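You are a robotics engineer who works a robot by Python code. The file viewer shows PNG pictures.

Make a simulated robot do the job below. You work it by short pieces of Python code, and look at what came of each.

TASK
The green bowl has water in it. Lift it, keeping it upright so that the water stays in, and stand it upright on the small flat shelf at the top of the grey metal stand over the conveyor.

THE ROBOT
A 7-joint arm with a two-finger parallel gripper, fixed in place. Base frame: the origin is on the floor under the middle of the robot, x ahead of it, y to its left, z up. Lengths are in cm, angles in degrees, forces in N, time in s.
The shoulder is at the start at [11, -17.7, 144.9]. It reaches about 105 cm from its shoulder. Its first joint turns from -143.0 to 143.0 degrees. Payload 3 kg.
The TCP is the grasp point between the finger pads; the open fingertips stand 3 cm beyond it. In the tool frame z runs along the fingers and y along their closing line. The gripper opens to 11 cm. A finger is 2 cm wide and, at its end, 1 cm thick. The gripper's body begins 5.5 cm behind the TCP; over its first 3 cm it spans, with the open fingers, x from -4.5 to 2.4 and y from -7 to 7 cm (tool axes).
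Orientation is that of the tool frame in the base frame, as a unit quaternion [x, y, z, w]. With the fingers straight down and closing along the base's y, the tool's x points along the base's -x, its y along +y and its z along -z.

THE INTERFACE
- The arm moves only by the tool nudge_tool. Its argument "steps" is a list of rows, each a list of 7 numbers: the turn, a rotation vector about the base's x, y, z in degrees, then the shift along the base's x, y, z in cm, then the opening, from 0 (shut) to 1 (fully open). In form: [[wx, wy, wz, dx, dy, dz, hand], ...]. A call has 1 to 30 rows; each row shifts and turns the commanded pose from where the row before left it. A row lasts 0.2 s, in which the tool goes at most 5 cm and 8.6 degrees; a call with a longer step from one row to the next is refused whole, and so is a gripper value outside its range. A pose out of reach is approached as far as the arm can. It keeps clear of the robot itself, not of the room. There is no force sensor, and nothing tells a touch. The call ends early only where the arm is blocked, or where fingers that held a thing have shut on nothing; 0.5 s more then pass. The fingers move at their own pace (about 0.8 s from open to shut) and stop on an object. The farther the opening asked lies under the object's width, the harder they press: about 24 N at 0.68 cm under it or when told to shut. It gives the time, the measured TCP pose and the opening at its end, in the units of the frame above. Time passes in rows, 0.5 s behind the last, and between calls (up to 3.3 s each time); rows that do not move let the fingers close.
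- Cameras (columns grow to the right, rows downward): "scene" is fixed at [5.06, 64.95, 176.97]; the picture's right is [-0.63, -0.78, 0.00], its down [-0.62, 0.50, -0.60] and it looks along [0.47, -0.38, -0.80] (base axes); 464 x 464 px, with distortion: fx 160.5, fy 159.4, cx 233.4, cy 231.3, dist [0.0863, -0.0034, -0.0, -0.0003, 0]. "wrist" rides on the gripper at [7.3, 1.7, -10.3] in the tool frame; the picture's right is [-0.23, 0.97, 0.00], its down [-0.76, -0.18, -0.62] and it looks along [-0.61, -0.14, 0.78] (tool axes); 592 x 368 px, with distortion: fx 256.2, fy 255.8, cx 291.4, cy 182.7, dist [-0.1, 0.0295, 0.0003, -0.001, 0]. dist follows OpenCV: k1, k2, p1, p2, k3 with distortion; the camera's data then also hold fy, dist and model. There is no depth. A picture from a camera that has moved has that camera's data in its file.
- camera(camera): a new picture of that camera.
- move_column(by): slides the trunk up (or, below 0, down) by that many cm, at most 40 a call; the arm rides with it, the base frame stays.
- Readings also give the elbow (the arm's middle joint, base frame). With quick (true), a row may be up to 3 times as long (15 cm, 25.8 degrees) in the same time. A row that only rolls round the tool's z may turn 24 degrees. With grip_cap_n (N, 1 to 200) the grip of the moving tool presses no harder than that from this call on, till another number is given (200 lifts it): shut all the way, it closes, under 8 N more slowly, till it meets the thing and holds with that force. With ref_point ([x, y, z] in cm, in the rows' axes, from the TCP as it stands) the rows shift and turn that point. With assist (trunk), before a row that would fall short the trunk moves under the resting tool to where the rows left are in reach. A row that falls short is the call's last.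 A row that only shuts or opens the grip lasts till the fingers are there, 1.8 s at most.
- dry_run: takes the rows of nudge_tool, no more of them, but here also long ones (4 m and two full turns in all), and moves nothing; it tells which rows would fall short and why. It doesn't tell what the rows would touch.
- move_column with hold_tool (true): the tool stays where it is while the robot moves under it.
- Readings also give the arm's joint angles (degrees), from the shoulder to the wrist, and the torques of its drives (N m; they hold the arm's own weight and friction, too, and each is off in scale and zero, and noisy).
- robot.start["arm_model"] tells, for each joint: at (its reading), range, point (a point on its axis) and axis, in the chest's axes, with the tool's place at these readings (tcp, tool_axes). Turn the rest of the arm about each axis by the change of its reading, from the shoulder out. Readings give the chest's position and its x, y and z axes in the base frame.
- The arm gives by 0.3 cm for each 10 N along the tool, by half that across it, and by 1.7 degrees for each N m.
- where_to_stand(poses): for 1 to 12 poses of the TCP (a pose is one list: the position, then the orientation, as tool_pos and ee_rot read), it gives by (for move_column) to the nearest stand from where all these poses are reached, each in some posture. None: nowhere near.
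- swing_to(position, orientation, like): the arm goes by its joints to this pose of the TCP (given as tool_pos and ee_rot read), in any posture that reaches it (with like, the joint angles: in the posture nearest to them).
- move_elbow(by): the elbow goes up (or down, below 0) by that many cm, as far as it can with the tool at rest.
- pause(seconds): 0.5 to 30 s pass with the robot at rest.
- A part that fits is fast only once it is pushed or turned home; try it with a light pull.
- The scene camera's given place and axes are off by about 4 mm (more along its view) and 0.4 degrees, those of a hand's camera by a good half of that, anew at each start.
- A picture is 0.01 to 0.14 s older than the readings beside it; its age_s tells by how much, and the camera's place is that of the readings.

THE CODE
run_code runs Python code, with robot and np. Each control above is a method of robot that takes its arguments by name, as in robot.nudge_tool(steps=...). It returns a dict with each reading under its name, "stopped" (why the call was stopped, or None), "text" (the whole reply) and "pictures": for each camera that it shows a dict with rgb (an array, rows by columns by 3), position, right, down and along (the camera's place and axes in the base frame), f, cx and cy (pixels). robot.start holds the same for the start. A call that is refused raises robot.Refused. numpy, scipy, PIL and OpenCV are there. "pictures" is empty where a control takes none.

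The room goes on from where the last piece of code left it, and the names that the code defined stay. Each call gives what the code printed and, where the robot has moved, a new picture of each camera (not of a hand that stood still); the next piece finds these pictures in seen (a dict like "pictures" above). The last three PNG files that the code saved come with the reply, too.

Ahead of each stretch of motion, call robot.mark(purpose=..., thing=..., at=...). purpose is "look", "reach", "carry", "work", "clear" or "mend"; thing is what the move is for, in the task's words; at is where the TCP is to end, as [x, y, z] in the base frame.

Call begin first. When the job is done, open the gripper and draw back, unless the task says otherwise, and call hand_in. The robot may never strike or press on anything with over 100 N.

Request:
begin()

```text
The code runs in /workdir/runs/start0.
t: 0.0
tool_pos: [64.11, 6.01, 120.59]
ee_rot: [0.0, 1.0, 0.0, -0.001]
grip_width: 10.97
joint angles: [33.9, 37.4, -35.5, 5.7, 23.9, -39.4, 47.7]
joint torques: [0.09, 9.48, 5.06, 3.56, -0.11, -0.16, -0.17]
elbow: [49.27, -9.95, 140.65]
trunk travel left (down, up): [-75.6, 13.4]
chest position: [0.17, -0.16, 136.45]
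chest axes: [[1.0, 0.0, -0.0021], [0.0, 1.0, 0.001], [0.0021, -0.001, 1.0]]
at 0 s; pictures: scene, wrist
```

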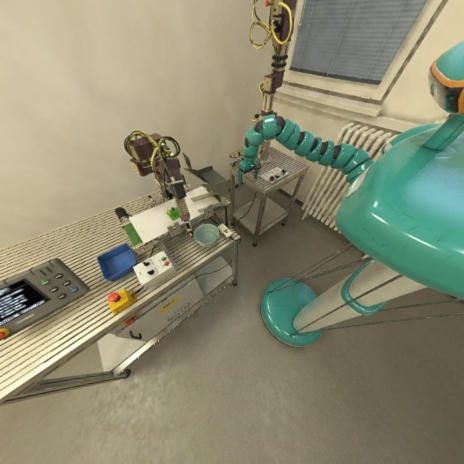

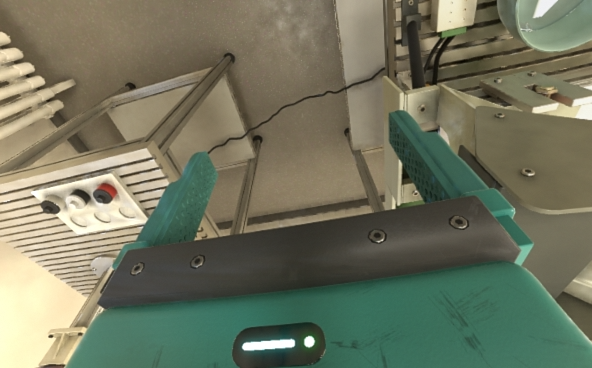

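```python
from PIL import Image
import cv2, os
print(robot.start.keys())
print(robot.start['arm_model'])
for k,v in robot.start['pictures'].items():
    print(k,{a:b for a,b in v.items() if a!='rgb'})
def crop(p,box,s,name):
    im=Image.fromarray(np.asarray(p['rgb']).astype(np.uint8)).crop(box)
    im=im.resize((int(im.width*s),int(im.height*s)),Image.BICUBIC); im.save(name)
P0=robot.start['pictures']
crop(P0['scene'],(110,120,270,300),6,'a.png')
crop(P0['wrist'],(360,0,592,280),4,'b.png')
```

```text
dict_keys(['stopped', 'text', 't', 'tool_pos', 'ee_rot', 'grip_width', 'joint angles', 'joint torques', 'elbow', 'trunk travel left (down, up)', 'chest position', 'chest axes', 'pictures', 'arm_model'])
{'at': [33.92, 37.41, -35.55, 5.74, 23.95, -39.43, 47.66], 'range': [[-141.0, 141.0], [-24.0, 37.0], [-36.0, 36.0], [-17.0, 37.0], [-164.0, 164.0], [-39.0, 39.0], [-172.0, 172.0]], 'point': [[10.7, -17.57, 8.55], [19.23, -23.31, -6.8], [30.41, -26.27, -2.31], [49.07, -9.62, 4.45], [52.92, -5.38, 7.54], [63.53, 6.25, 4.07], [63.55, 6.24, -1.93]], 'axis': [[0.0021, -0.001, -1.0], [-1.6743, -2.4893, -0.001], [0.632, -0.4244, -1.8494], [2.18, -3.0288, 1.44], [0.5916, 0.6516, 0.4748], [2.2177, -2.0203, 0.0091], [0.0031, -0.0011, -1.0]], 'slides': [False, False, False, False, False, False, False], 'tcp': [63.59, 6.22, -15.43], 'tool_axes': [[-1.0, 0.0, -0.0031], [0.0, 1.0, -0.0011], [0.0031, -0.0011, -1.0]]}
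scene {'position': array([  5.06,  64.95, 176.97]), 'right': array([-0.627, -0.779,  0.   ]), 'down': array([-0.6218,  0.5005, -0.6024]), 'along': array([ 0.4693, -0.3777, -0.7982]), 'f': 160.5, 'cx': 233.4, 'cy': 231.3, 'fy': 159.4, 'dist': array([ 0.0863, -0.0034, -0.    , -0.0003,  0.    ]), 'model': 'radial', 'age_s': 0.127}
wrist {'position': array([ 56.89,   7.55, 130.96]), 'right': array([2.279e-01, 9.737e-01, 5.000e-04]), 'down': array([ 0.7629, -0.1788,  0.6213]), 'along': array([ 0.6051, -0.1412, -0.7835]), 'f': 256.2, 'cx': 291.4, 'cy': 182.7, 'fy': 255.8, 'dist': array([-0.1   ,  0.0295,  0.0003, -0.001 ,  0.    ]), 'model': 'radial', 'age_s': 0.112}
at 0 s; pictures: a.png, b.png
```

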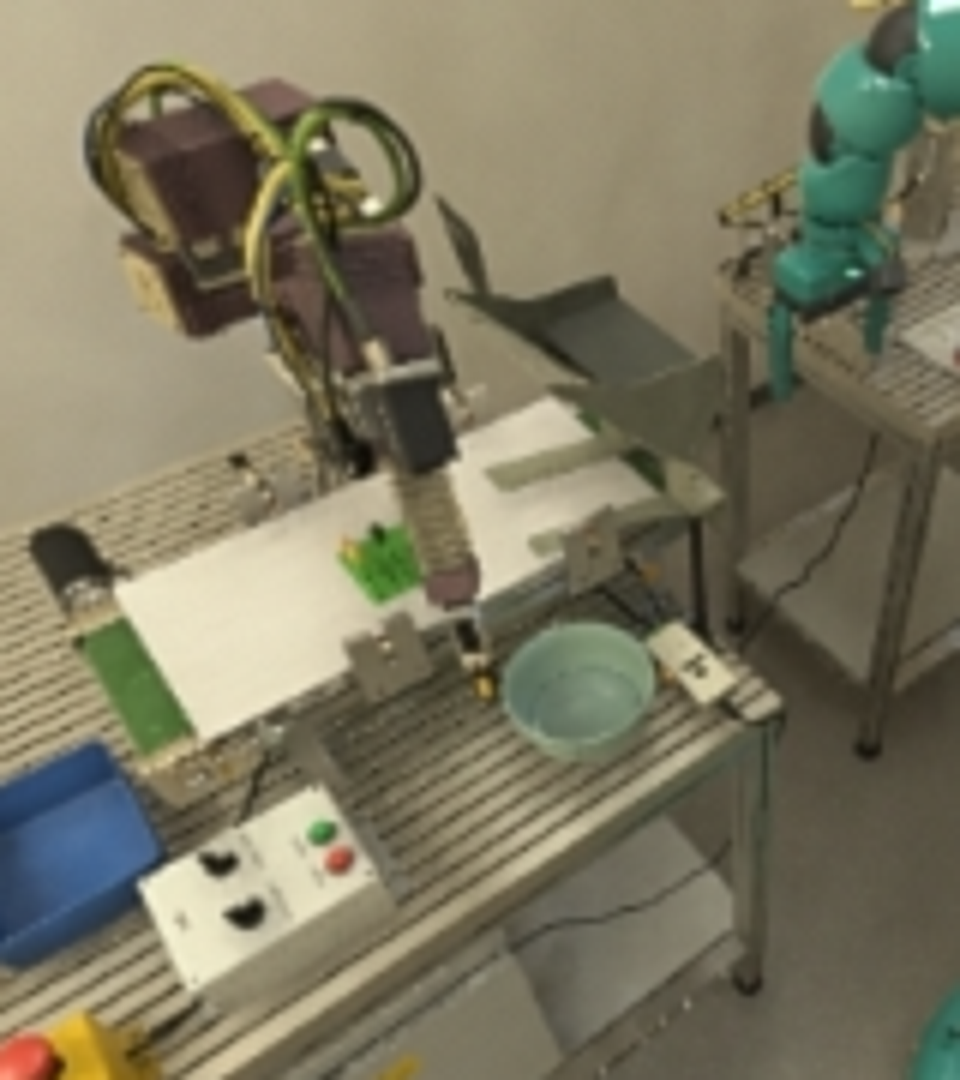

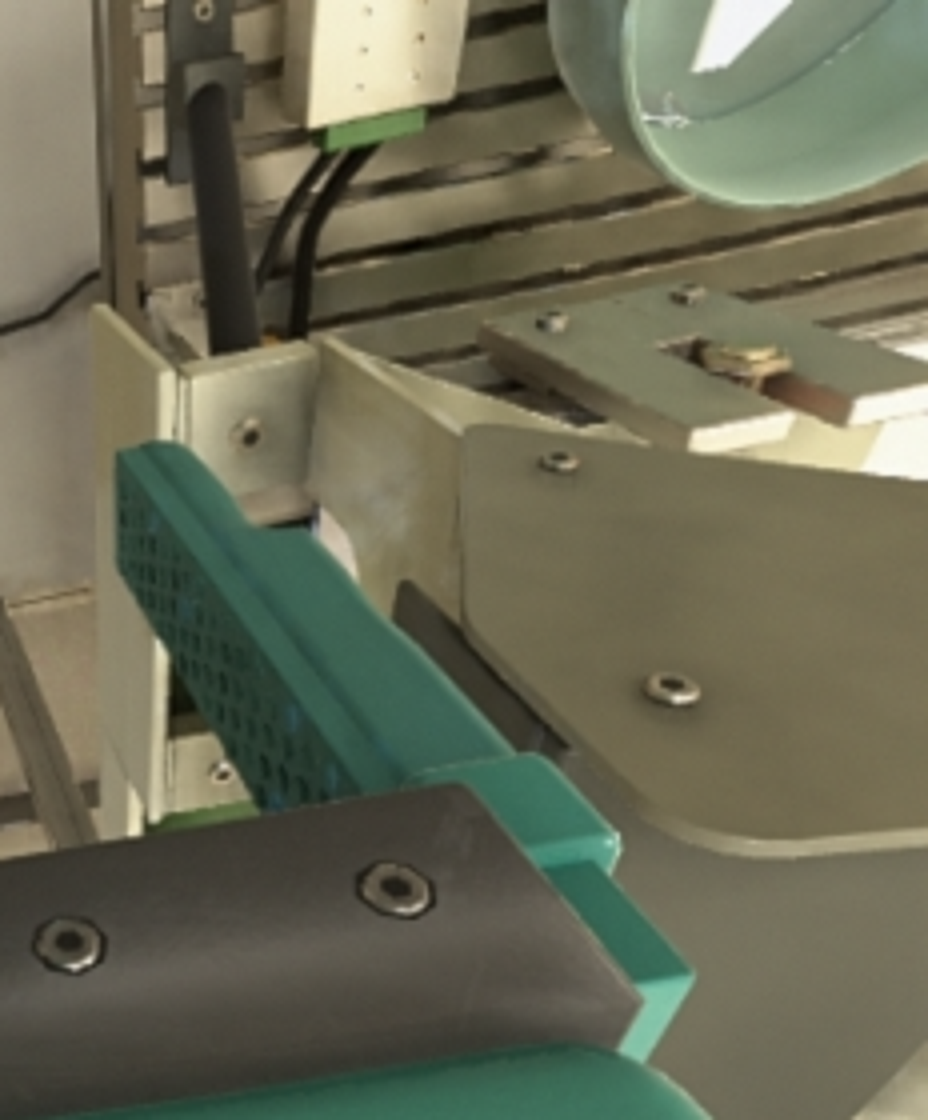

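```python
from scipy.spatial.transform import Rotation as Rot
from scipy.optimize import least_squares
def KD(p): return np.array([[p['f'],0,p['cx']],[0,p['fy'],p['cy']],[0,0,1.]]), np.array(p['dist'],float)
def RW(p): return np.array([p['right'],p['down'],p['along']],float)
def ray(p,uv):
    K,D=KD(p)
    n=cv2.undistortPointsIter(np.array([[uv]],float),K,D,None,None,(cv2.TERM_CRITERIA_COUNT|cv2.TERM_CRITERIA_EPS,100,1e-9))[0,0]
    d=RW(p).T@np.array([n[0],n[1],1]); return np.array(p['position'],float), d/np.linalg.norm(d)
def proj(p,X):
    K,D=KD(p); X=np.atleast_2d(np.array(X,float))
    c=(X-np.array(p['position']))@RW(p).T
    return cv2.projectPoints(c,np.zeros(3),np.zeros(3),K,D)[0][:,0]
def onz(p,uv,z):
    o,d=ray(p,uv); return o+d*(z-o[2])/d[2]
def tri(*obs):
    A=np.zeros((3,3));b=np.zeros(3)
    for p,uv in obs:
        o,d=ray(p,uv);M=np.eye(3)-np.outer(d,d);A+=M;b+=M@o
    X=np.linalg.solve(A,b)
    return X.round(2),[ (proj(p,X)[0]-uv).round(1).tolist() for p,uv in obs]
def zoom(p,box,s,name,pts=None,grid=0,gain=1):
    im=Image.fromarray(np.clip(np.asarray(p['rgb']).astype(float)*gain,0,255).astype(np.uint8)).crop(box)
    im=np.array(im.resize((int(im.width*s),int(im.height*s)),Image.LANCZOS))
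    f=lambda u,v:(int(round((u+.5-box[0])*s-.5)),int(round((v+.5-box[1])*s-.5)))
    if grid:
        for u in range((box[0]//grid+1)*grid,box[2],grid):
            x=f(u,0)[0]; cv2.line(im,(x,0),(x,8),(255,255,0),1); cv2.putText(im,str(u),(x-12,22),0,.4,(255,255,0),1)
        for v in range((box[1]//grid+1)*grid,box[3],grid):
            y=f(0,v)[1]; cv2.line(im,(0,y),(8,y),(255,255,0),1); cv2.putText(im,str(v),(10,y+4),0,.4,(255,255,0),1)
    if pts is not None:
        for u,v in pts:
            if abs(u)<5000 and abs(v)<5000: cv2.circle(im,f(u,v),2,(255,0,0),-1)
    Image.fromarray(im).save(name)
S0,W0=P0['scene'],P0['wrist']
zoom(S0,(170,145,250,225),12,'a.png',grid=10,gain=1.3)
zoom(S0,(180,205,250,260),14,'b.png',grid=10)
zoom(W0,(380,60,592,368),3.5,'c.png',grid=20,gain=1.3)
print(tri((S0,(208.5,210.5)),(W0,(545,90))))
print(tri((S0,(221,224)),(W0,(454,32))))
for z in (75,80,85,90,95):print(z,onz(S0,(206,234.5),z),onz(S0,(193.5,234.5),z),onz(S0,(218.5,234.5),z))
print(proj(S0,[[64.11,6.01+6,117.6],[64.11,6.01-6,117.6]]))
```

```text
(array([ 70.62,  32.49, 104.55]), [[-0.4, -0.4], [-1.3, -2.9]])
(array([65.43, 27.84, 92.69]), [[-0.7, -0.5], [-2.2, -3.7]])
75 [75.98837357 35.36974776 75.        ] [82.06977276 42.91156588 75.        ] [69.8682153 27.7748494 75.       ]
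80 [72.5104696  36.82018672 80.        ] [78.29367329 43.99219911 80.        ] [66.69040735 29.59769683 80.        ]
85 [69.03256563 38.27062568 85.        ] [74.51757381 45.07283234 85.        ] [63.5125994  31.42054427 85.        ]
90 [65.55466166 39.72106465 90.        ] [70.74147433 46.15346558 90.        ] [60.33479145 33.24339171 90.        ]
95 [62.07675769 41.17150361 95.        ] [66.96537485 47.23409881 95.        ] [57.15698351 35.06623914 95.        ]
[[240.56332016 184.95359772]
 [255.48931641 177.17480204]]
at 0 s; pictures: a.png, b.png, c.png
```

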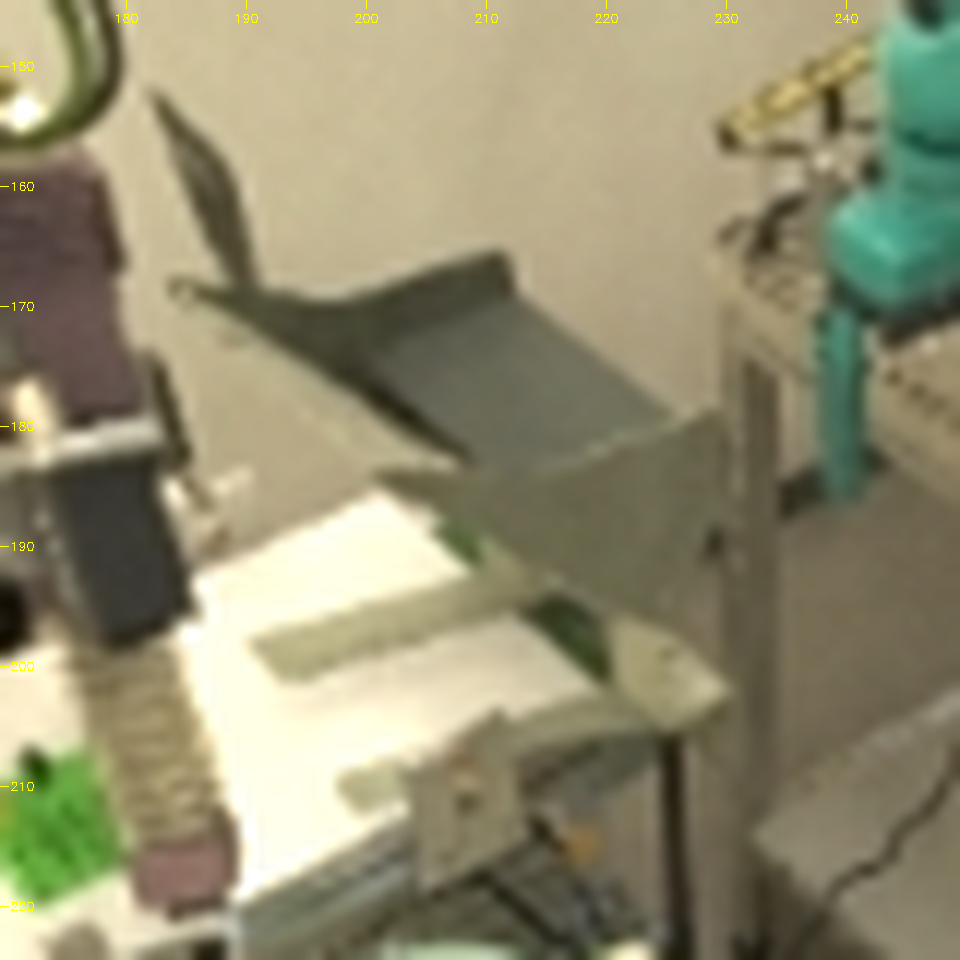

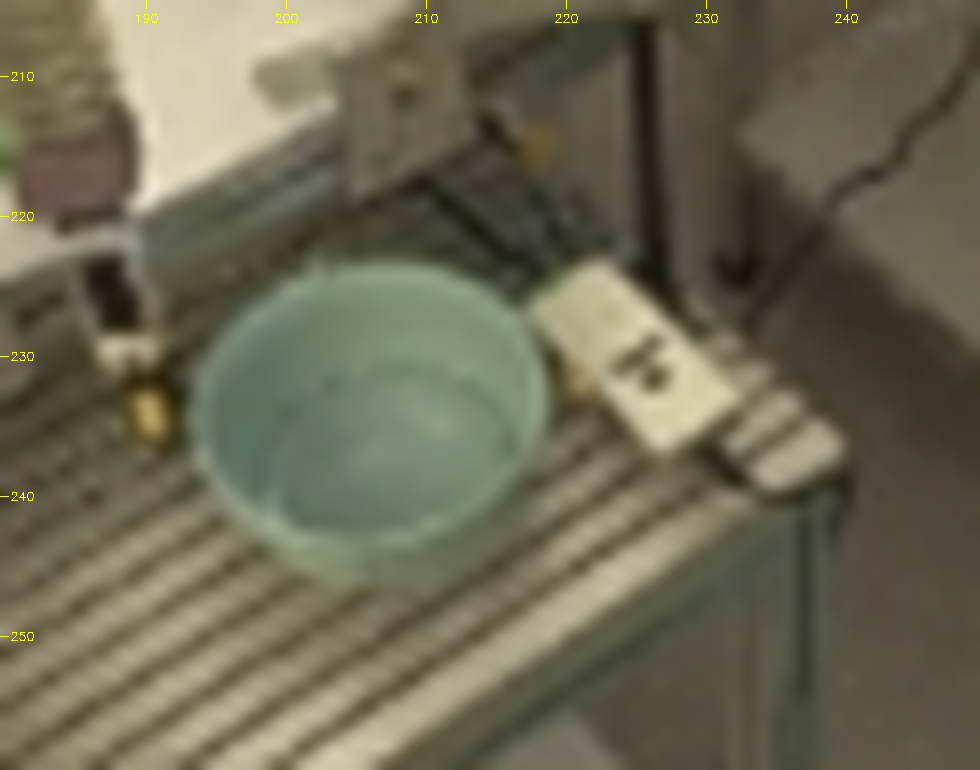

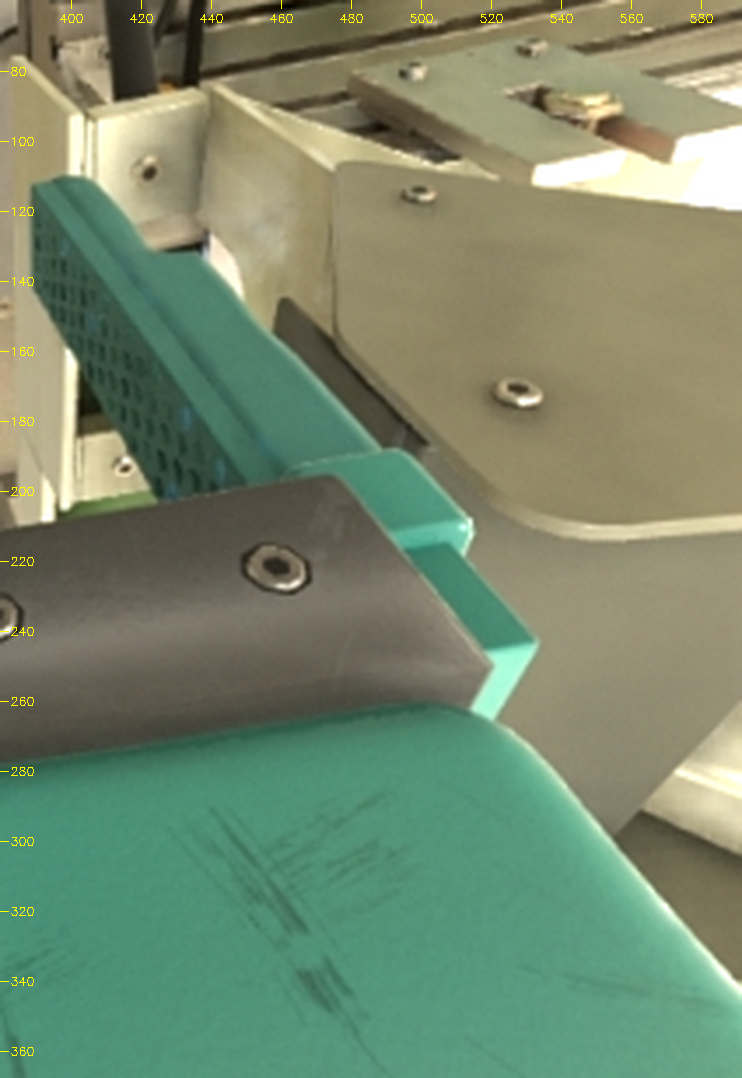

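```python
zoom(W0,(480,0,592,70),9,'a.png',grid=10)
f=lambda x,y:(180+(x+.5)/14-.5,205+(y+.5)/14-.5)
rimS=[f(*a) for a in [(195,420),(215,355),(260,305),(330,270),(400,262),(470,280),(525,320),(549,380),(535,445),(490,500),(420,540),(350,548),(280,530),(220,485)]]
g=lambda x,y:(360+(x+.5)/4-.5,(y+.5)/4-.5)
rimW=[g(*a) for a in [(627,5),(622,60),(632,130),(665,175),(715,200),(770,207),(840,197),(920,163)]]
def res(q,obs):
    r=[]
    for p,pts in obs:
        for uv in pts:
            X=onz(p,uv,q[2]); r.append(np.hypot(X[0]-q[0],X[1]-q[1])-q[3])
    return r
s=least_squares(res,[62,40,95,8],args=([(S0,rimS),(W0,rimW)],));print(s.x,np.round(s.fun,2))
# table edge
for uv in [(239,237),(208,259),(145,299),(0,398)]: print(uv,onz(S0,uv,89))
h=lambda x,y:(170+(x+.5)/12-.5,145+(y+.5)/12-.5)
print('near plate lower corner',tri((S0,h(665,620)),(W0,(476,106))))
print('near plate upper corner',tri((S0,h(720,412)),(W0,(535,212))))
print('bracket corner',tri((S0,h(415,895)),(W0,(545,70))), tri((S0,h(525,840)),(W0,(480,81))), tri((S0,h(500,712)),(W0,(532,108))))
for z in (110,114,118,122):
    print(z,[onz(S0,h(*a),z).round(1).tolist() for a in [(515,297),(680,420),(365,360),(475,462),(720,412),(500,252)]])
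zoom(S0,(0,0,464,464),2.3,'b.png',grid=50)
```

```text
[62.15918724 40.80081048 96.31366129  7.87307873] [-0.13 -0.2  -0.13 -0.    0.02 -0.09 -0.02 -0.03 -0.04  0.03  0.23  0.14
 -0.1  -0.18 -0.14 -0.09  0.05  0.05  0.04  0.12  0.25  0.23]
(239, 237) [50.6899136 23.4211303 89.       ]
(208, 259) [49.95285501 48.52723456 89.        ]
(145, 299) [51.16434738 85.17257316 89.        ]
(0, 398) [ 50.66703469 132.60687356  89.        ]
near plate lower corner (array([ 67.84,  20.91, 111.25]), [[0.2, 0.2], [0.8, 1.7]])
near plate upper corner (array([ 67.7 ,  17.44, 122.44]), [[-0.2, -0.5], [-1.5, -5.4]])
bracket corner (array([70.72, 36.61, 99.18]), [[-0.4, -0.4], [-1.2, -2.7]]) (array([71.04, 29.3 , 98.22]), [[-0.3, -0.3], [-0.8, -1.7]]) (array([ 71.21,  29.34, 107.48]), [[0.0, 0.1], [0.2, 0.4]])
110 [[98.2, 9.5, 110.0], [82.3, 9.1, 110.0], [98.2, 20.0, 110.0], [86.3, 20.4, 110.0], [81.5, 6.8, 110.0], [102.7, 7.5, 110.0]]
114 [[92.6, 12.8, 114.0], [77.7, 12.4, 114.0], [92.7, 22.7, 114.0], [81.5, 23.0, 114.0], [76.9, 10.3, 114.0], [96.9, 10.9, 114.0]]
118 [[87.0, 16.1, 118.0], [73.1, 15.8, 118.0], [87.1, 25.4, 118.0], [76.6, 25.7, 118.0], [72.4, 13.8, 118.0], [91.0, 14.4, 118.0]]
122 [[81.5, 19.4, 122.0], [68.5, 19.1, 122.0], [81.5, 28.1, 122.0], [71.8, 28.4, 122.0], [67.8, 17.3, 122.0], [85.2, 17.8, 122.0]]
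at 0 s; pictures: a.png, b.png
```

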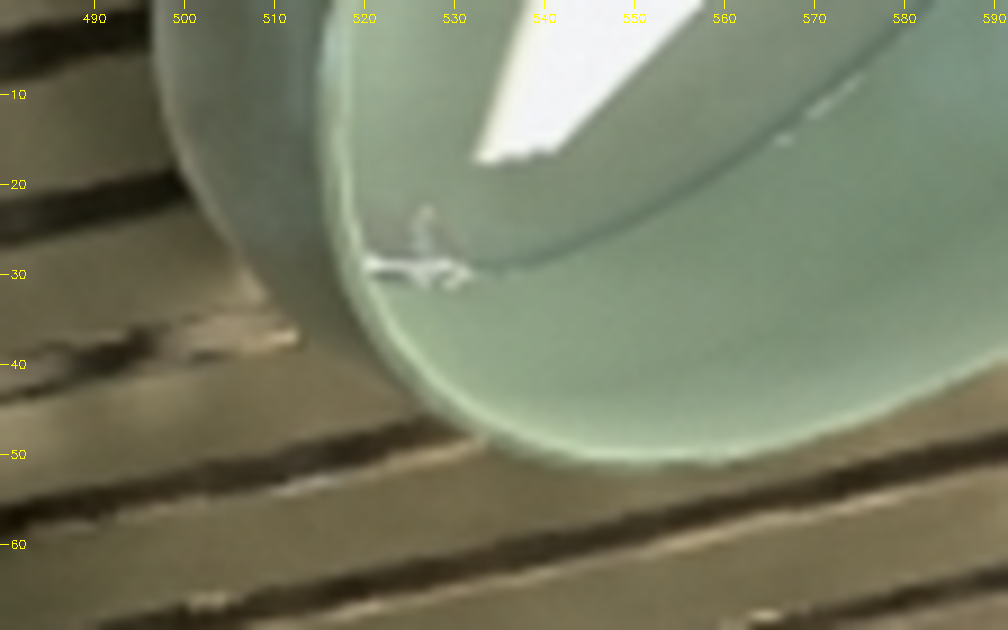

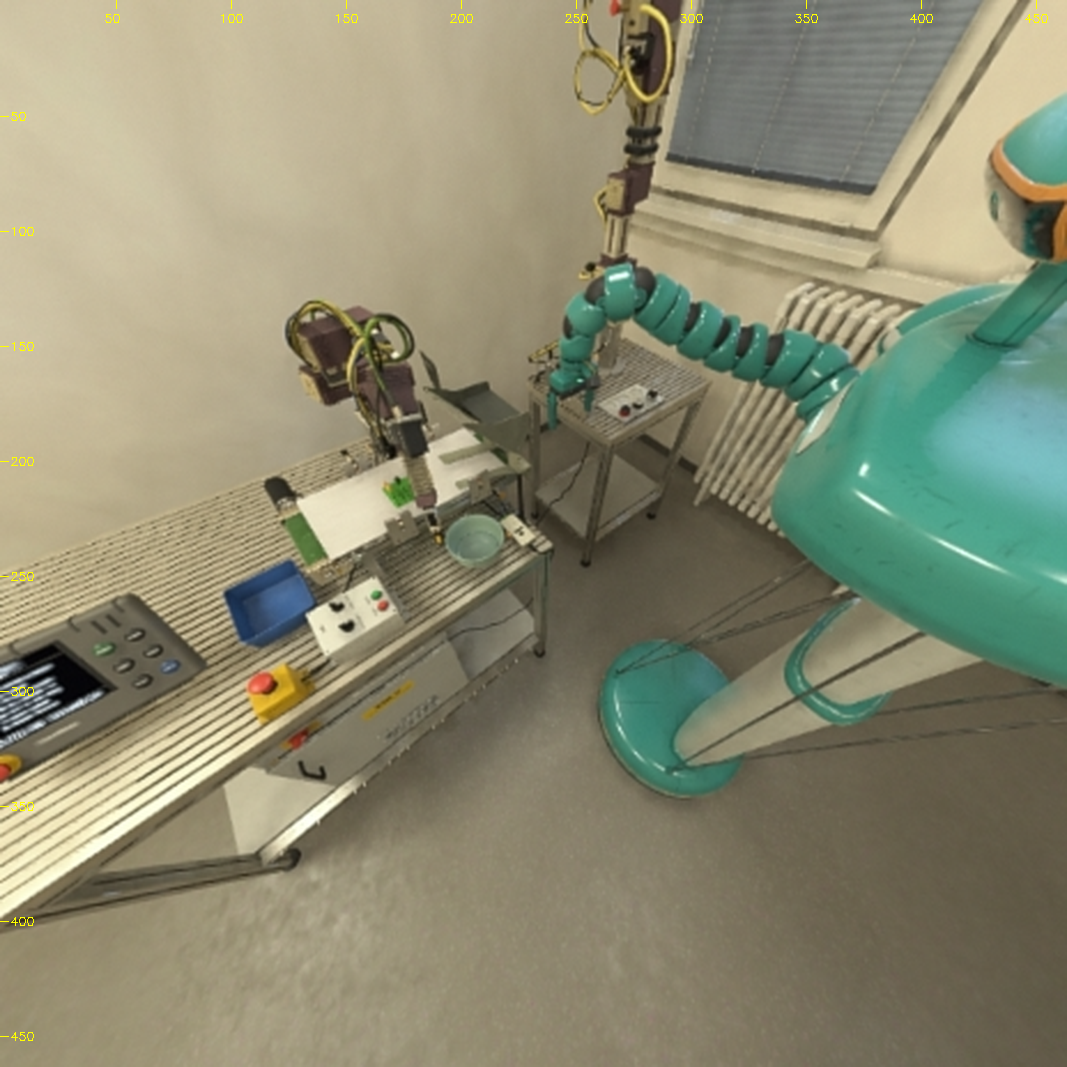

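```python
R0=Rot.from_quat([0,1,0,0])
def ori(a,t): return Rot.from_euler('z',a-90,degrees=True)*Rot.from_euler('x',t,degrees=True)*R0
def pose(c,a,t,z,r=7.5):
    return [c[0]-r*np.cos(np.radians(a)),c[1]-r*np.sin(np.radians(a)),z]+ori(a,t).as_quat().tolist()
B=(62.2,40.8);SH=(76.3,22.3)
for a in (45,60,75):
  for t in (8,18):
    p1=pose(B,a,t,95);p2=pose(SH,a,t,126);p3=pose(SH,a,t,132)
    print(a,t,[robot.where_to_stand(poses=ps)['text'] for ps in ([p1],[p2,p3],[p1,p2,p3])])
cur=robot.start
def row(p0,q0,p1,q1,h): return np.degrees((Rot.from_quat(q1)*Rot.from_quat(q0).inv()).as_rotvec()).tolist()+(np.array(p1)-np.array(p0)).tolist()+[h]
a,t=60,12
ps=[list(cur['tool_pos'])+list(cur['ee_rot']),[57,18,118]+ori(75,6).as_quat().tolist(),pose(B,a,t,106,9.5),pose(B,a,t,95),pose((57,38),a,t,131),pose(SH,a,t,131),pose(SH,a,t,126)]
rows=[row(p[:3],p[3:],q[:3],q[3:],.5) for p,q in zip(ps,ps[1:])]
print(robot.dry_run(steps=rows)['text'])
```

```text
45 8 ['by: -20.0', 'by: 10.0', 'by: None']
45 18 ['by: -10.0', 'by: 0.0', 'by: 0.0']
60 8 ['by: -20.0', 'by: 10.0', 'by: None']
60 18 ['by: -10.0', 'by: 0.0', 'by: 0.0']
75 8 ['by: -20.0', 'by: None', 'by: None']
75 18 ['by: -10.0', 'by: 10.0', 'by: 10.0']
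would fall short: row 1, 2, 4, 5 (row 1: joint 2, 3, 6 at its end (1 is at the shoulder); short by 11.8 cm and 13.0 degrees; another posture of the arm reaches the last pose; with assist the robot looks for a place from which the rows are in reach)
at 0 s; pictures: scene, wrist
```

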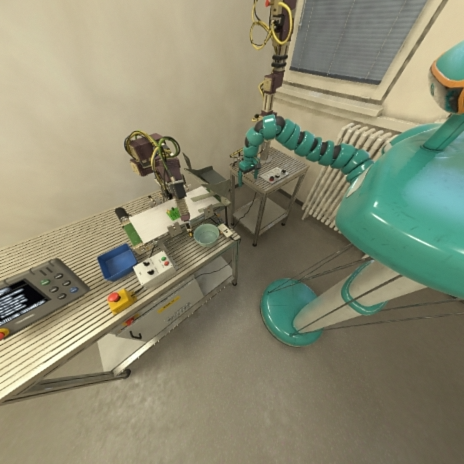

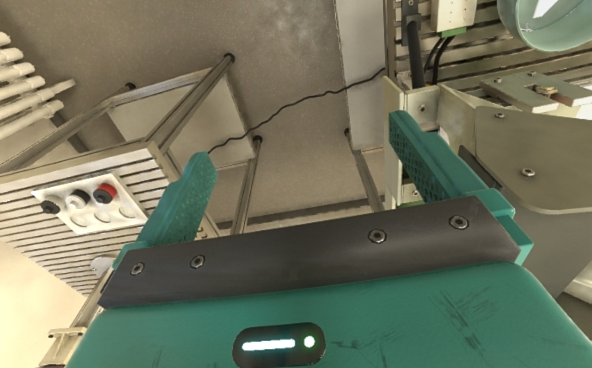

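```python
k=lambda x,y:(480+(x+.5)/9-.5,(y+.5)/9-.5)
watW=[k(*a) for a in [(380,262),(480,272),(560,258),(650,220),(750,160),(850,85),(925,10)]]
watS=[f(*a) for a in [(258,480),(272,425),(320,385),(400,366),(470,385),(510,430)]]
s2=least_squares(res,[62,40,92,7],args=([(S0,watS),(W0,watW)],));print(s2.x,np.round(s2.fun,2))
s3=least_squares(lambda q:res([s.x[0],s.x[1],q[0],q[1]],[(S0,watS),(W0,watW)]),[92,7]);print(s3.x,np.round(s3.fun,2))
# silhouette bounds on the radius at each height
silW=[k(*a) for a in [(153,20),(158,90),(185,170),(235,250),(300,325),(370,375)]]
for z in np.arange(96,87,-1.):
    print(z,[round(np.linalg.norm(onz(W0,uv,z)[:2]-s.x[:2]),2) for uv in silW], round(np.linalg.norm(onz(S0,f(390,590),z)[:2]-s.x[:2]),2))
def onx(p,uv,x):
    o,d=ray(p,uv); return o+d*(x-o[0])/d[0]
print('near plate',[onx(S0,h(*a),67.7).round(1).tolist() for a in [(720,412),(550,462),(470,470),(375,470),(665,620)]])
print('far plate',[onx(S0,h(*a),85).round(1).tolist() for a in [(500,252),(330,300),(255,290),(170,280),(150,88),(515,297),(365,360)]])
def dry(ps,h=.5,start=None):
    st=start or list(cur['tool_pos'])+list(cur['ee_rot'])
    ps=[st]+ps
    return robot.dry_run(steps=[row(p[:3],p[3:],q[:3],q[3:],h) for p,q in zip(ps,ps[1:])])['text']
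PZ=lambda x,y,z,a,t:[x,y,z]+ori(a,t).as_quat().tolist()
for t in (10,16):
  for z in (135,130,125,120,115,110,105,100,95):
    print(t,z,dry([PZ(60,17,120,80,2),PZ(57,30,118,60,t),PZ(58.4,34.3,z,60,t)])[:150])
```

```text
[62.29740116 41.01350235 91.04379918  5.97240353] [-0.3  -0.13 -0.22 -0.19 -0.05  0.13 -0.01  0.09  0.17  0.17  0.16  0.15
  0.02]
[91.24634017  5.98369553] [-0.08 -0.02 -0.24 -0.38 -0.33 -0.15  0.03  0.15  0.24  0.25  0.23  0.22
  0.09]
96.0 [np.float64(9.77), np.float64(9.6), np.float64(9.24), np.float64(8.77), np.float64(8.35), np.float64(8.03)] 10.06
95.0 [np.float64(9.11), np.float64(8.96), np.float64(8.65), np.float64(8.24), np.float64(7.94), np.float64(7.75)] 9.42
94.0 [np.float64(8.46), np.float64(8.34), np.float64(8.07), np.float64(7.75), np.float64(7.59), np.float64(7.57)] 8.78
93.0 [np.float64(7.82), np.float64(7.73), np.float64(7.53), np.float64(7.32), np.float64(7.32), np.float64(7.47)] 8.15
92.0 [np.float64(7.18), np.float64(7.14), np.float64(7.01), np.float64(6.94), np.float64(7.13), np.float64(7.47)] 7.51
91.0 [np.float64(6.56), np.float64(6.57), np.float64(6.54), np.float64(6.63), np.float64(7.04), np.float64(7.57)] 6.88
90.0 [np.float64(5.96), np.float64(6.03), np.float64(6.12), np.float64(6.39), np.float64(7.03), np.float64(7.76)] 6.25
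89.0 [np.float64(5.38), np.float64(5.53), np.float64(5.77), np.float64(6.24), np.float64(7.12), np.float64(8.04)] 5.63
88.0 [np.float64(4.82), np.float64(5.08), np.float64(5.49), np.float64(6.19), np.float64(7.3), np.float64(8.4)] 5.0
near plate [[67.7, 17.3, 122.1], [67.7, 26.9, 123.7], [67.7, 30.9, 125.1], [67.7, 35.3, 127.1], [67.7, 21.1, 111.6]]
far plate [[85.0, 17.9, 122.1], [85.0, 27.6, 123.2], [85.0, 31.3, 125.1], [85.0, 35.1, 127.0], [85.0, 33.7, 135.1], [85.0, 17.3, 119.5], [85.0, 26.4, 119.5]]
10 135 would fall short: row 3 (row 3: joint 2, 6 at its end (1 is at the shoulder); short by 4.4 cm and 1.0 degrees; the last pose is in reach with the trun
10 130 every row is in reach
10 125 every row is in reach
10 120 every row is in reach
10 115 every row is in reach
10 110 every row is in reach
10 105 every row is in reach
10 100 every row is in reach
10 95 every row is in reach
16 135 would fall short: row 3 (row 3: joint 2, 6 at its end (1 is at the shoulder); short by 0.9 cm and 0.0 degrees; the last pose is in reach with the trun
16 130 every row is in reach
16 125 every row is in reach
16 120 every row is in reach
16 115 every row is in reach
16 110 every row is in reach
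16 105 every row is in reach
16 100 every row is in reach
16 95 every row is in reach
at 0 s; pictures: scene, wrist
```

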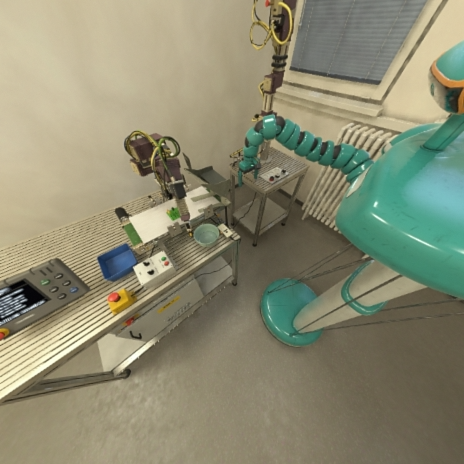

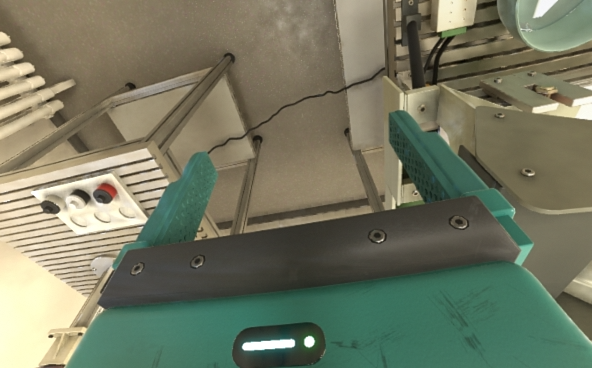

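```python
from scipy.interpolate import CubicSpline, PchipInterpolator
def path(way,n,ease=True):
    # way: rows of x,y,z,a,t,hand
    way=np.array(way,float)
    d=np.r_[0,np.cumsum(np.maximum(np.linalg.norm(np.diff(way[:,:3],axis=0),axis=1),1e-3))]
    sp=PchipInterpolator(d/d[-1],way)
    u=np.linspace(0,1,n+1); u=(1-np.cos(np.pi*u))/2 if ease else u
    W=sp(u)
    return [row(p[:3],ori(*p[3:5]).as_quat(),q[:3],ori(*q[3:5]).as_quat(),float(np.clip(q[5],0,1))) for p,q in zip(W,W[1:])]
def rep(r):
    print(r['text'])
    M=Rot.from_quat(r['ee_rot']).as_matrix()
    print('az',np.degrees(np.arctan2(M[1,1],M[0,1])).round(2),'tilt',np.degrees(np.arcsin(M[2,1])).round(2),'xlean',np.degrees(np.arcsin(M[2,0])).round(2))
way=[[64.11,6.01,120.59,90,0,1],[60.2,17,119.5,79,3,.7],[56.5,30.5,113,60,12,.35]]
rows=path(way,12)
d=robot.dry_run(steps=rows)['text'];print(d)
if 'every row' in d:
    robot.mark(purpose='reach',thing='green bowl',at=[58.4,34.3,95])
    r1=robot.nudge_tool(steps=rows);rep(r1);print(r1['pictures'].keys())
```

```text
every row is in reach
t: 3.6
tool_pos: [56.16, 30.75, 113.14]
ee_rot: [0.254, 0.962, 0.097, 0.029]
grip_width: 3.92
joint angles: [5.3, 35.2, -33.6, 2.2, 13.4, -30.9, 94.4]
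joint torques: [0.74, 62.7, 2.07, -48.84, 2.56, 10.32, -0.18]
elbow: [44.23, 6.93, 136.35]
joints allow a turn about the tool's z of: [80.0, -260.0]
trunk travel left (down, up): [-75.6, 13.4]
chest position: [0.26, -0.13, 136.21]
chest axes: [[1.0, 0.0, -0.0017], [0.0, 1.0, 0.0002], [0.0017, -0.0002, 1.0]]
az 60.46 tilt 11.61 xlean -0.37
dict_keys([])
at 4 s; pictures: scene, wrist
```

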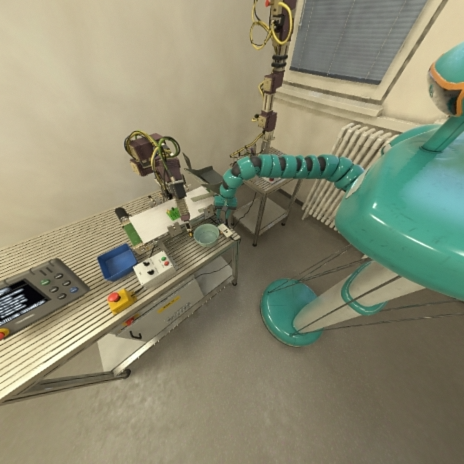

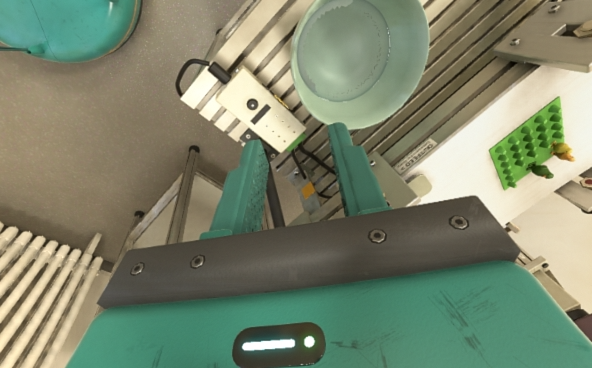

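```python
W1,S1=seen['wrist'],seen['scene']
print({a:b for a,b in W1.items() if a!='rgb'})
def circ(c,z,r,n=60): 
    a=np.linspace(0,2*np.pi,n,endpoint=False);return np.c_[c[0]+r*np.cos(a),c[1]+r*np.sin(a),np.full(n,z)]
zoom(W1,(280,0,440,140),6.5,'a.png',pts=proj(W1,circ(s.x,s.x[2],s.x[3])),grid=10)
zoom(W1,(170,40,450,230),4,'b.png',grid=20)
zoom(W1,(470,0,592,368),3,'c.png',grid=20)
```

```text
{'position': array([ 49.48,  34.01, 123.64]), 'right': array([0.6685, 0.717 , 0.1975]), 'down': array([ 0.512 , -0.6363,  0.577 ]), 'along': array([ 0.5395, -0.2846, -0.7924]), 'f': 256.2, 'cx': 291.4, 'cy': 182.7, 'fy': 255.8, 'dist': array([-0.1   ,  0.0295,  0.0003, -0.001 ,  0.    ]), 'model': 'radial', 'age_s': 0.101}
at 4 s; pictures: a.png, b.png, c.png
```

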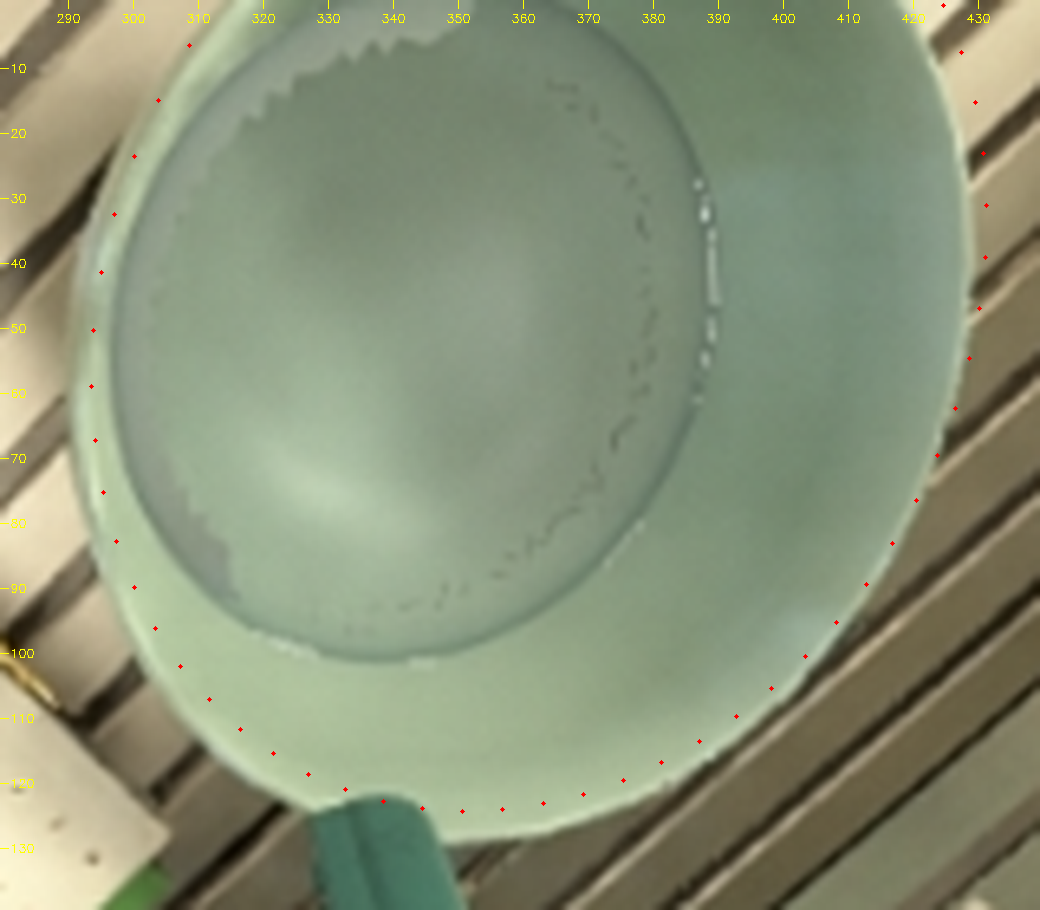

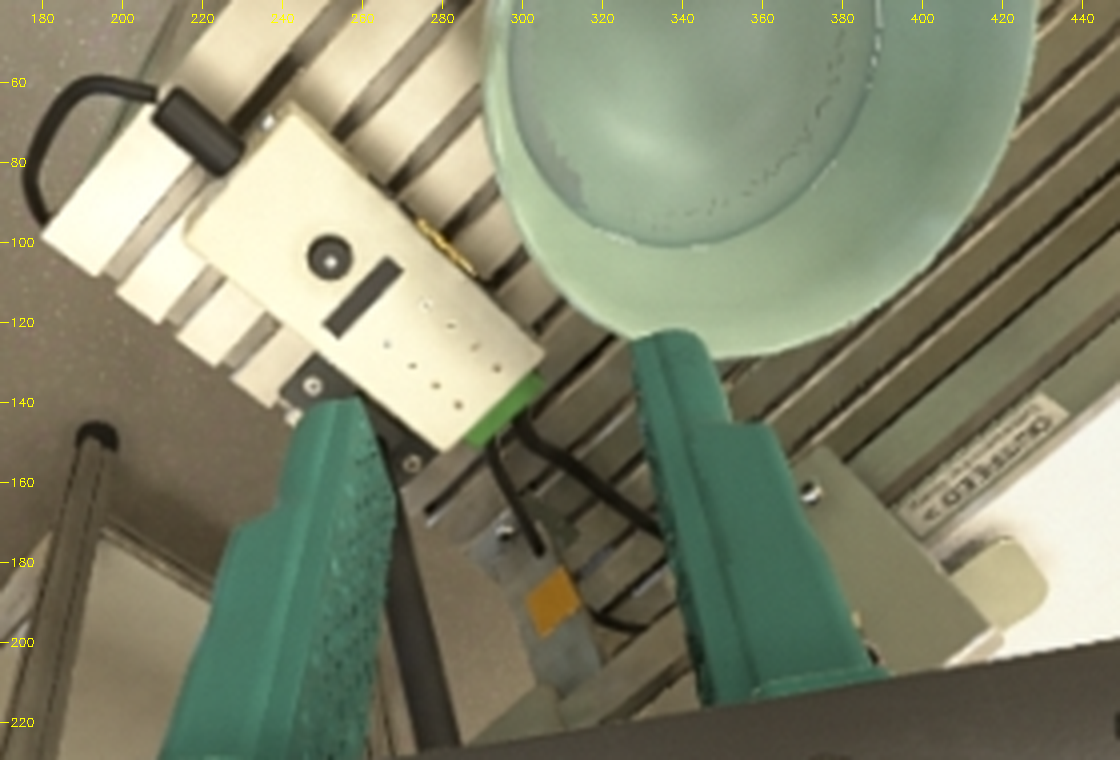

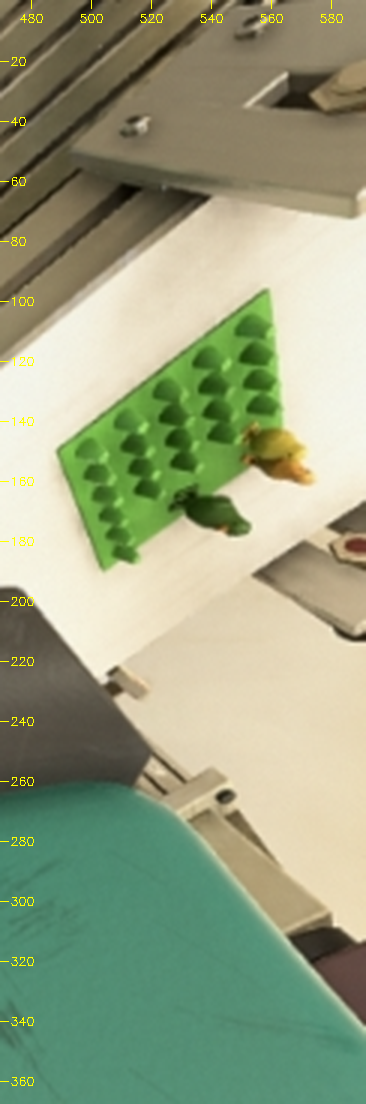

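```python
m=lambda x,y:(280+(x+.5)/6.5-.5,(y+.5)/6.5-.5)
rimW1=[m(*a) for a in [(236,5),(170,82),(120,165),(85,270),(72,380),(80,490),(115,620),(180,722),(250,780),(305,810),(470,844),(560,829),(680,785),(790,697),(880,578),(945,440),(974,280),(966,160),(935,55),(903,5)]]
rimW0=[k(*a) for a in [(328,10),(318,100),(326,200),(350,285),(400,365),(470,428),(550,457),(650,465),(760,454),(870,423),(1000,362)]]
watW1=[m(*a) for a in [(290,20),(200,92),(140,195),(111,340),(122,460),(175,570),(260,635),(380,661),(510,633),(620,548),(690,430),(718,300),(703,170),(650,62),(590,12)]]
rimS=[f(*a) for a in [(190,420),(211,351),(257,301),(329,267),(400,260),(472,277),(528,317),(551,380),(538,447),(493,503),(422,544),(350,553),(278,534),(216,488)]]
pics={'S':S0,'W0':W0,'W1':W1}
feats={
 'b1':{'W0':(436.5,31.5),'W1':(279.6,152.6),'S':(222.7,222.9)},
 'b2':{'W0':(474.1,23.9),'W1':(305.6,127.6),'S':(217,226.3)},
 'b3':{'W1':(215.5,98.5),'S':(232.3,233)},
 'b4':{'W1':(242,66),'S':(226.7,237.2)},
 'screw':{'W0':(531.6,73.4),'W1':(372.1,162.6)},
 'postscrew':{'W0':(410.6,1.9),'W1':(272.9,155.6)},
 'tablecorner':{'W1':(179.6,99),'S':(239.9,236.5)},
 'foot':{'W0':(229,58),'W1':(193.5,148.5),'S':(254.5,244.3)},
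 'brk1':{'W0':(480,81),'S':h(525,840)},
 'brk2':{'W0':(532,108),'S':h(500,712)},
 'brk3':{'W1':(377,151.5),'S':h(415,895)},
 'platecorner':{'W0':(476,106),'S':h(665,620)},
 'lego1':{'W1':(559,96),'S':(110+378.5/6-.5,120+603.5/6-.5)},
}
circs={'rim':{'S':rimS,'W0':rimW0,'W1':rimW1},'wat':{'S':watS,'W0':watW,'W1':watW1}}
def corr(p,e):
    q=dict(p);M=RW(p);q['position']=np.array(p['position'])+M.T@e[:3]
    M2=Rot.from_rotvec(np.radians(e[3:6])).as_matrix()@M
    q['right'],q['down'],q['along']=M2;return q
def BA():
    names=list(feats);wn=[n for n in pics if n!='S']
    x0=np.r_[np.zeros(12),62.2,40.8,96.3,7.9,91.2,6,np.zeros(6*len(wn)),np.concatenate([tri(*[(pics[c],uv) for c,uv in feats[n].items()])[0] for n in names])]
    o=18+6*len(wn)
    def cams(x):
        C={'S':corr(pics['S'],x[:6])}
        for i,n in enumerate(wn):C[n]=corr(pics[n],x[6:12]+x[18+6*i:24+6*i])
        return C
    def F(x):
        C=cams(x);r=list(x[:6]/[.3,.3,.5,.3,.3,.3])+list(x[6:12]/[.17,.17,.25,.17,.17,.17])+list(x[18:o]/np.tile([.07,.07,.07,.12,.12,.12],len(wn)))
        for i,n in enumerate(names):
            for c,uv in feats[n].items(): r+=list((proj(C[c],x[o+3*i:o+3+3*i])[0]-uv)/(.4 if c=='S' else .7))
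        for n,q in (('rim',x[12:16]),('wat',x[[12,13,16,17]])):
            for c,pts in circs[n].items(): r+=list(np.array(res(q,[(C[c],pts)]))/(.3 if c=='S' else .12))
        return np.array(r)
    so=least_squares(F,x0,loss='soft_l1');x=so.x
    print('cost',so.cost,len(so.fun),'errs',x[:12].round(2));print('bowl',x[12:18].round(2))
    C=cams(x)
    for i,n in enumerate(names):
        X=x[o+3*i:o+3+3*i];print(n,X.round(2),[(proj(C[c],X)[0]-uv).round(1).tolist() for c,uv in feats[n].items()])
    return x,C
x,C=BA()
for z in np.arange(96,87,-1.):
    print(z,[float(round(np.linalg.norm(onz(C['W0'],uv,z)[:2]-x[12:14]),2)) for uv in silW], [float(round(np.linalg.norm(onz(C['W1'],m(*uv),z)[:2]-x[12:14]),2)) for uv in [(68,330),(78,240),(108,160),(150,92),(200,35)]])
```

```text
cost 63.26205621468026 155 errs [ 0.14 -0.11  0.6  -0.25 -0.14 -0.02 -0.02 -0.08 -0.12 -0.1   0.14  0.01]
bowl [61.95 40.28 96.91  7.84 91.57  6.12]
b1 [65.18 25.53 92.8 ] [[-0.2, -0.4], [0.4, 0.2], [-0.1, -0.1]]
b2 [65.14 30.5  92.86] [[-0.3, -0.8], [0.5, 0.4], [-0.4, 0.0]]
b3 [54.13 25.68 92.84] [[0.1, -0.1], [0.2, -0.1]]
b4 [54.01 30.49 92.41] [[0.0, -0.0], [0.1, -0.0]]
screw [ 70.4   33.94 100.58] [[0.1, 0.1], [-0.1, -0.1]]
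postscrew [61.15 21.89 93.21] [[0.4, 1.2], [-32.6, -0.4]]
tablecorner [51.44 21.15 87.95] [[0.1, -0.1], [0.4, -0.2]]
foot [ 76.45 -28.55  -1.22] [[-0.0, 0.1], [-0.2, -0.0], [-0.1, 0.0]]
brk1 [70.79 28.84 98.87] [[-0.1, -0.2], [-0.3, -0.3]]
brk2 [ 70.79  28.86 107.83] [[0.1, 0.2], [0.3, 0.4]]
brk3 [71.84 35.3  97.97] [[-0.1, -0.1], [-0.1, -0.3]]
platecorner [ 67.36  20.51 111.58] [[0.1, 0.2], [0.5, 0.6]]
lego1 [ 76.26  52.75 104.75] [[0.1, 0.2], [0.1, 0.4]]
96.0 [9.4, 9.24, 8.91, 8.46, 8.09, 7.83] [7.78, 7.91, 7.88, 7.79, 7.66]
95.0 [8.75, 8.62, 8.32, 7.95, 7.71, 7.58] [7.57, 7.69, 7.66, 7.58, 7.47]
94.0 [8.11, 8.0, 7.76, 7.49, 7.39, 7.43] [7.36, 7.47, 7.45, 7.37, 7.28]
93.0 [7.47, 7.4, 7.23, 7.07, 7.15, 7.37] [7.15, 7.25, 7.23, 7.16, 7.09]
92.0 [6.85, 6.83, 6.74, 6.72, 7.0, 7.41] [6.95, 7.03, 7.01, 6.96, 6.91]
91.0 [6.24, 6.27, 6.29, 6.44, 6.93, 7.54] [6.74, 6.81, 6.79, 6.75, 6.74]
90.0 [5.64, 5.75, 5.89, 6.24, 6.96, 7.76] [6.54, 6.59, 6.57, 6.55, 6.57]
89.0 [5.08, 5.27, 5.57, 6.13, 7.09, 8.07] [6.34, 6.37, 6.35, 6.36, 6.41]
88.0 [4.54, 4.85, 5.32, 6.11, 7.3, 8.45] [6.15, 6.15, 6.14, 6.16, 6.25]
at 4 s; pictures: none, as the robot has not moved
```

```python
feats['postscrew']['W1']=(247.6,135.8); feats.pop('brk3')
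x,C=BA()
def state(r,hand):
    M=Rot.from_quat(r['ee_rot']).as_matrix()
    return list(r['tool_pos'])+[np.degrees(np.arctan2(M[1,1],M[0,1])),np.degrees(np.arcsin(M[2,1])),hand]
B=x[12:14];G=np.array(pose(B,60,11.6,x[14]-1.2,7.5)[:3]);zt=ori(60,11.6).as_matrix()[:,2]
pre=G-6.5*zt;print(G,pre)
rows=path([state(r1,.35),list(pre)+[60,11.6,.28]],7)
d=robot.dry_run(steps=rows)['text'];print(d)
if 'every row' in d:
    robot.mark(purpose='reach',thing='green bowl',at=G.tolist())
    r2=robot.nudge_tool(steps=rows);rep(r2)
```

```text
cost 15.729396914359361 151 errs [ 0.13 -0.1   0.76 -0.23 -0.12 -0.02 -0.01 -0.1  -0.15 -0.12  0.09  0.02]
bowl [61.9  40.33 96.96  7.82 91.64  6.1 ]
b1 [65.14 25.6  92.84] [[-0.2, -0.3], [0.2, 0.1], [-0.1, -0.1]]
b2 [65.1  30.57 92.9 ] [[-0.3, -0.6], [0.4, 0.3], [-0.4, 0.0]]
b3 [54.13 25.72 92.81] [[0.1, -0.1], [0.2, -0.1]]
b4 [54.01 30.54 92.4 ] [[0.0, -0.0], [0.1, -0.0]]
screw [ 70.35  34.   100.62] [[0.1, 0.2], [-0.2, -0.1]]
postscrew [61.41 23.45 89.15] [[0.0, 0.0], [-0.1, -0.0]]
tablecorner [51.45 21.19 87.92] [[0.1, -0.1], [0.4, -0.2]]
foot [ 76.39 -28.31  -0.98] [[0.0, 0.2], [-0.4, -0.1], [-0.1, 0.0]]
brk1 [70.74 28.91 98.89] [[-0.1, -0.2], [-0.3, -0.3]]
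brk2 [ 70.75  28.92 107.84] [[0.1, 0.2], [0.2, 0.3]]
platecorner [ 67.33  20.58 111.56] [[0.1, 0.2], [0.5, 0.6]]
lego1 [ 76.15  52.77 104.82] [[0.1, 0.1], [0.1, 0.4]]
[58.15048555 33.8317595  95.76061989] [ 57.4969823   32.69985868 102.12785901]
every row is in reach
t: 5.5
tool_pos: [57.58, 32.83, 101.93]
ee_rot: [0.261, 0.959, 0.102, 0.026]
grip_width: 3.22
joint angles: [-3.5, 31.1, -28.9, -0.2, 2.5, -26.3, 91.7]
joint torques: [1.01, 15.37, 1.04, 4.68, -0.11, 0.04, -0.29]
elbow: [44.49, 9.82, 128.87]
joints allow a turn about the tool's z of: [90.0, -260.0]
trunk travel left (down, up): [-75.6, 13.4]
chest position: [0.29, -0.09, 136.19]
chest axes: [[1.0, 0.0, -0.0019], [0.0, 1.0, -0.0001], [0.0019, 0.0001, 1.0]]
az 59.53 tilt 12.09 xlean 0.19
at 6 s; pictures: scene, wrist
```

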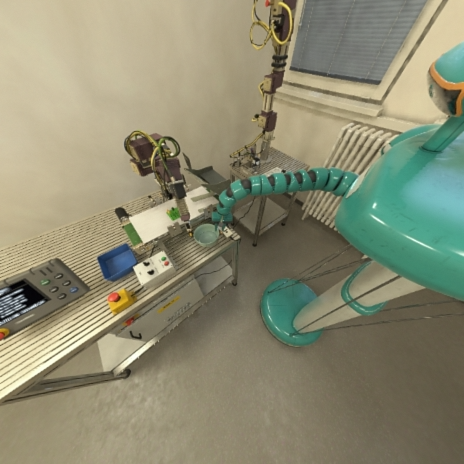

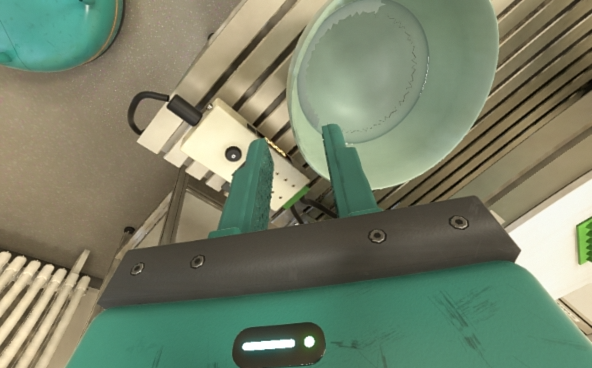

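```python
W2,S2=seen['wrist'],seen['scene']
W2c=corr(W2,x[6:12])
zoom(W2,(275,0,505,200),4.6,'a.png',pts=proj(W2c,np.r_[circ(B,x[14],x[15]),circ(B,x[16],x[17])]),grid=10)
zoom(W2,(120,70,350,230),4.6,'b.png',grid=10)
zoom(S2,(160,150,260,260),9,'c.png',grid=10)
```

```text
at 6 s; pictures: a.png, b.png, c.png
```

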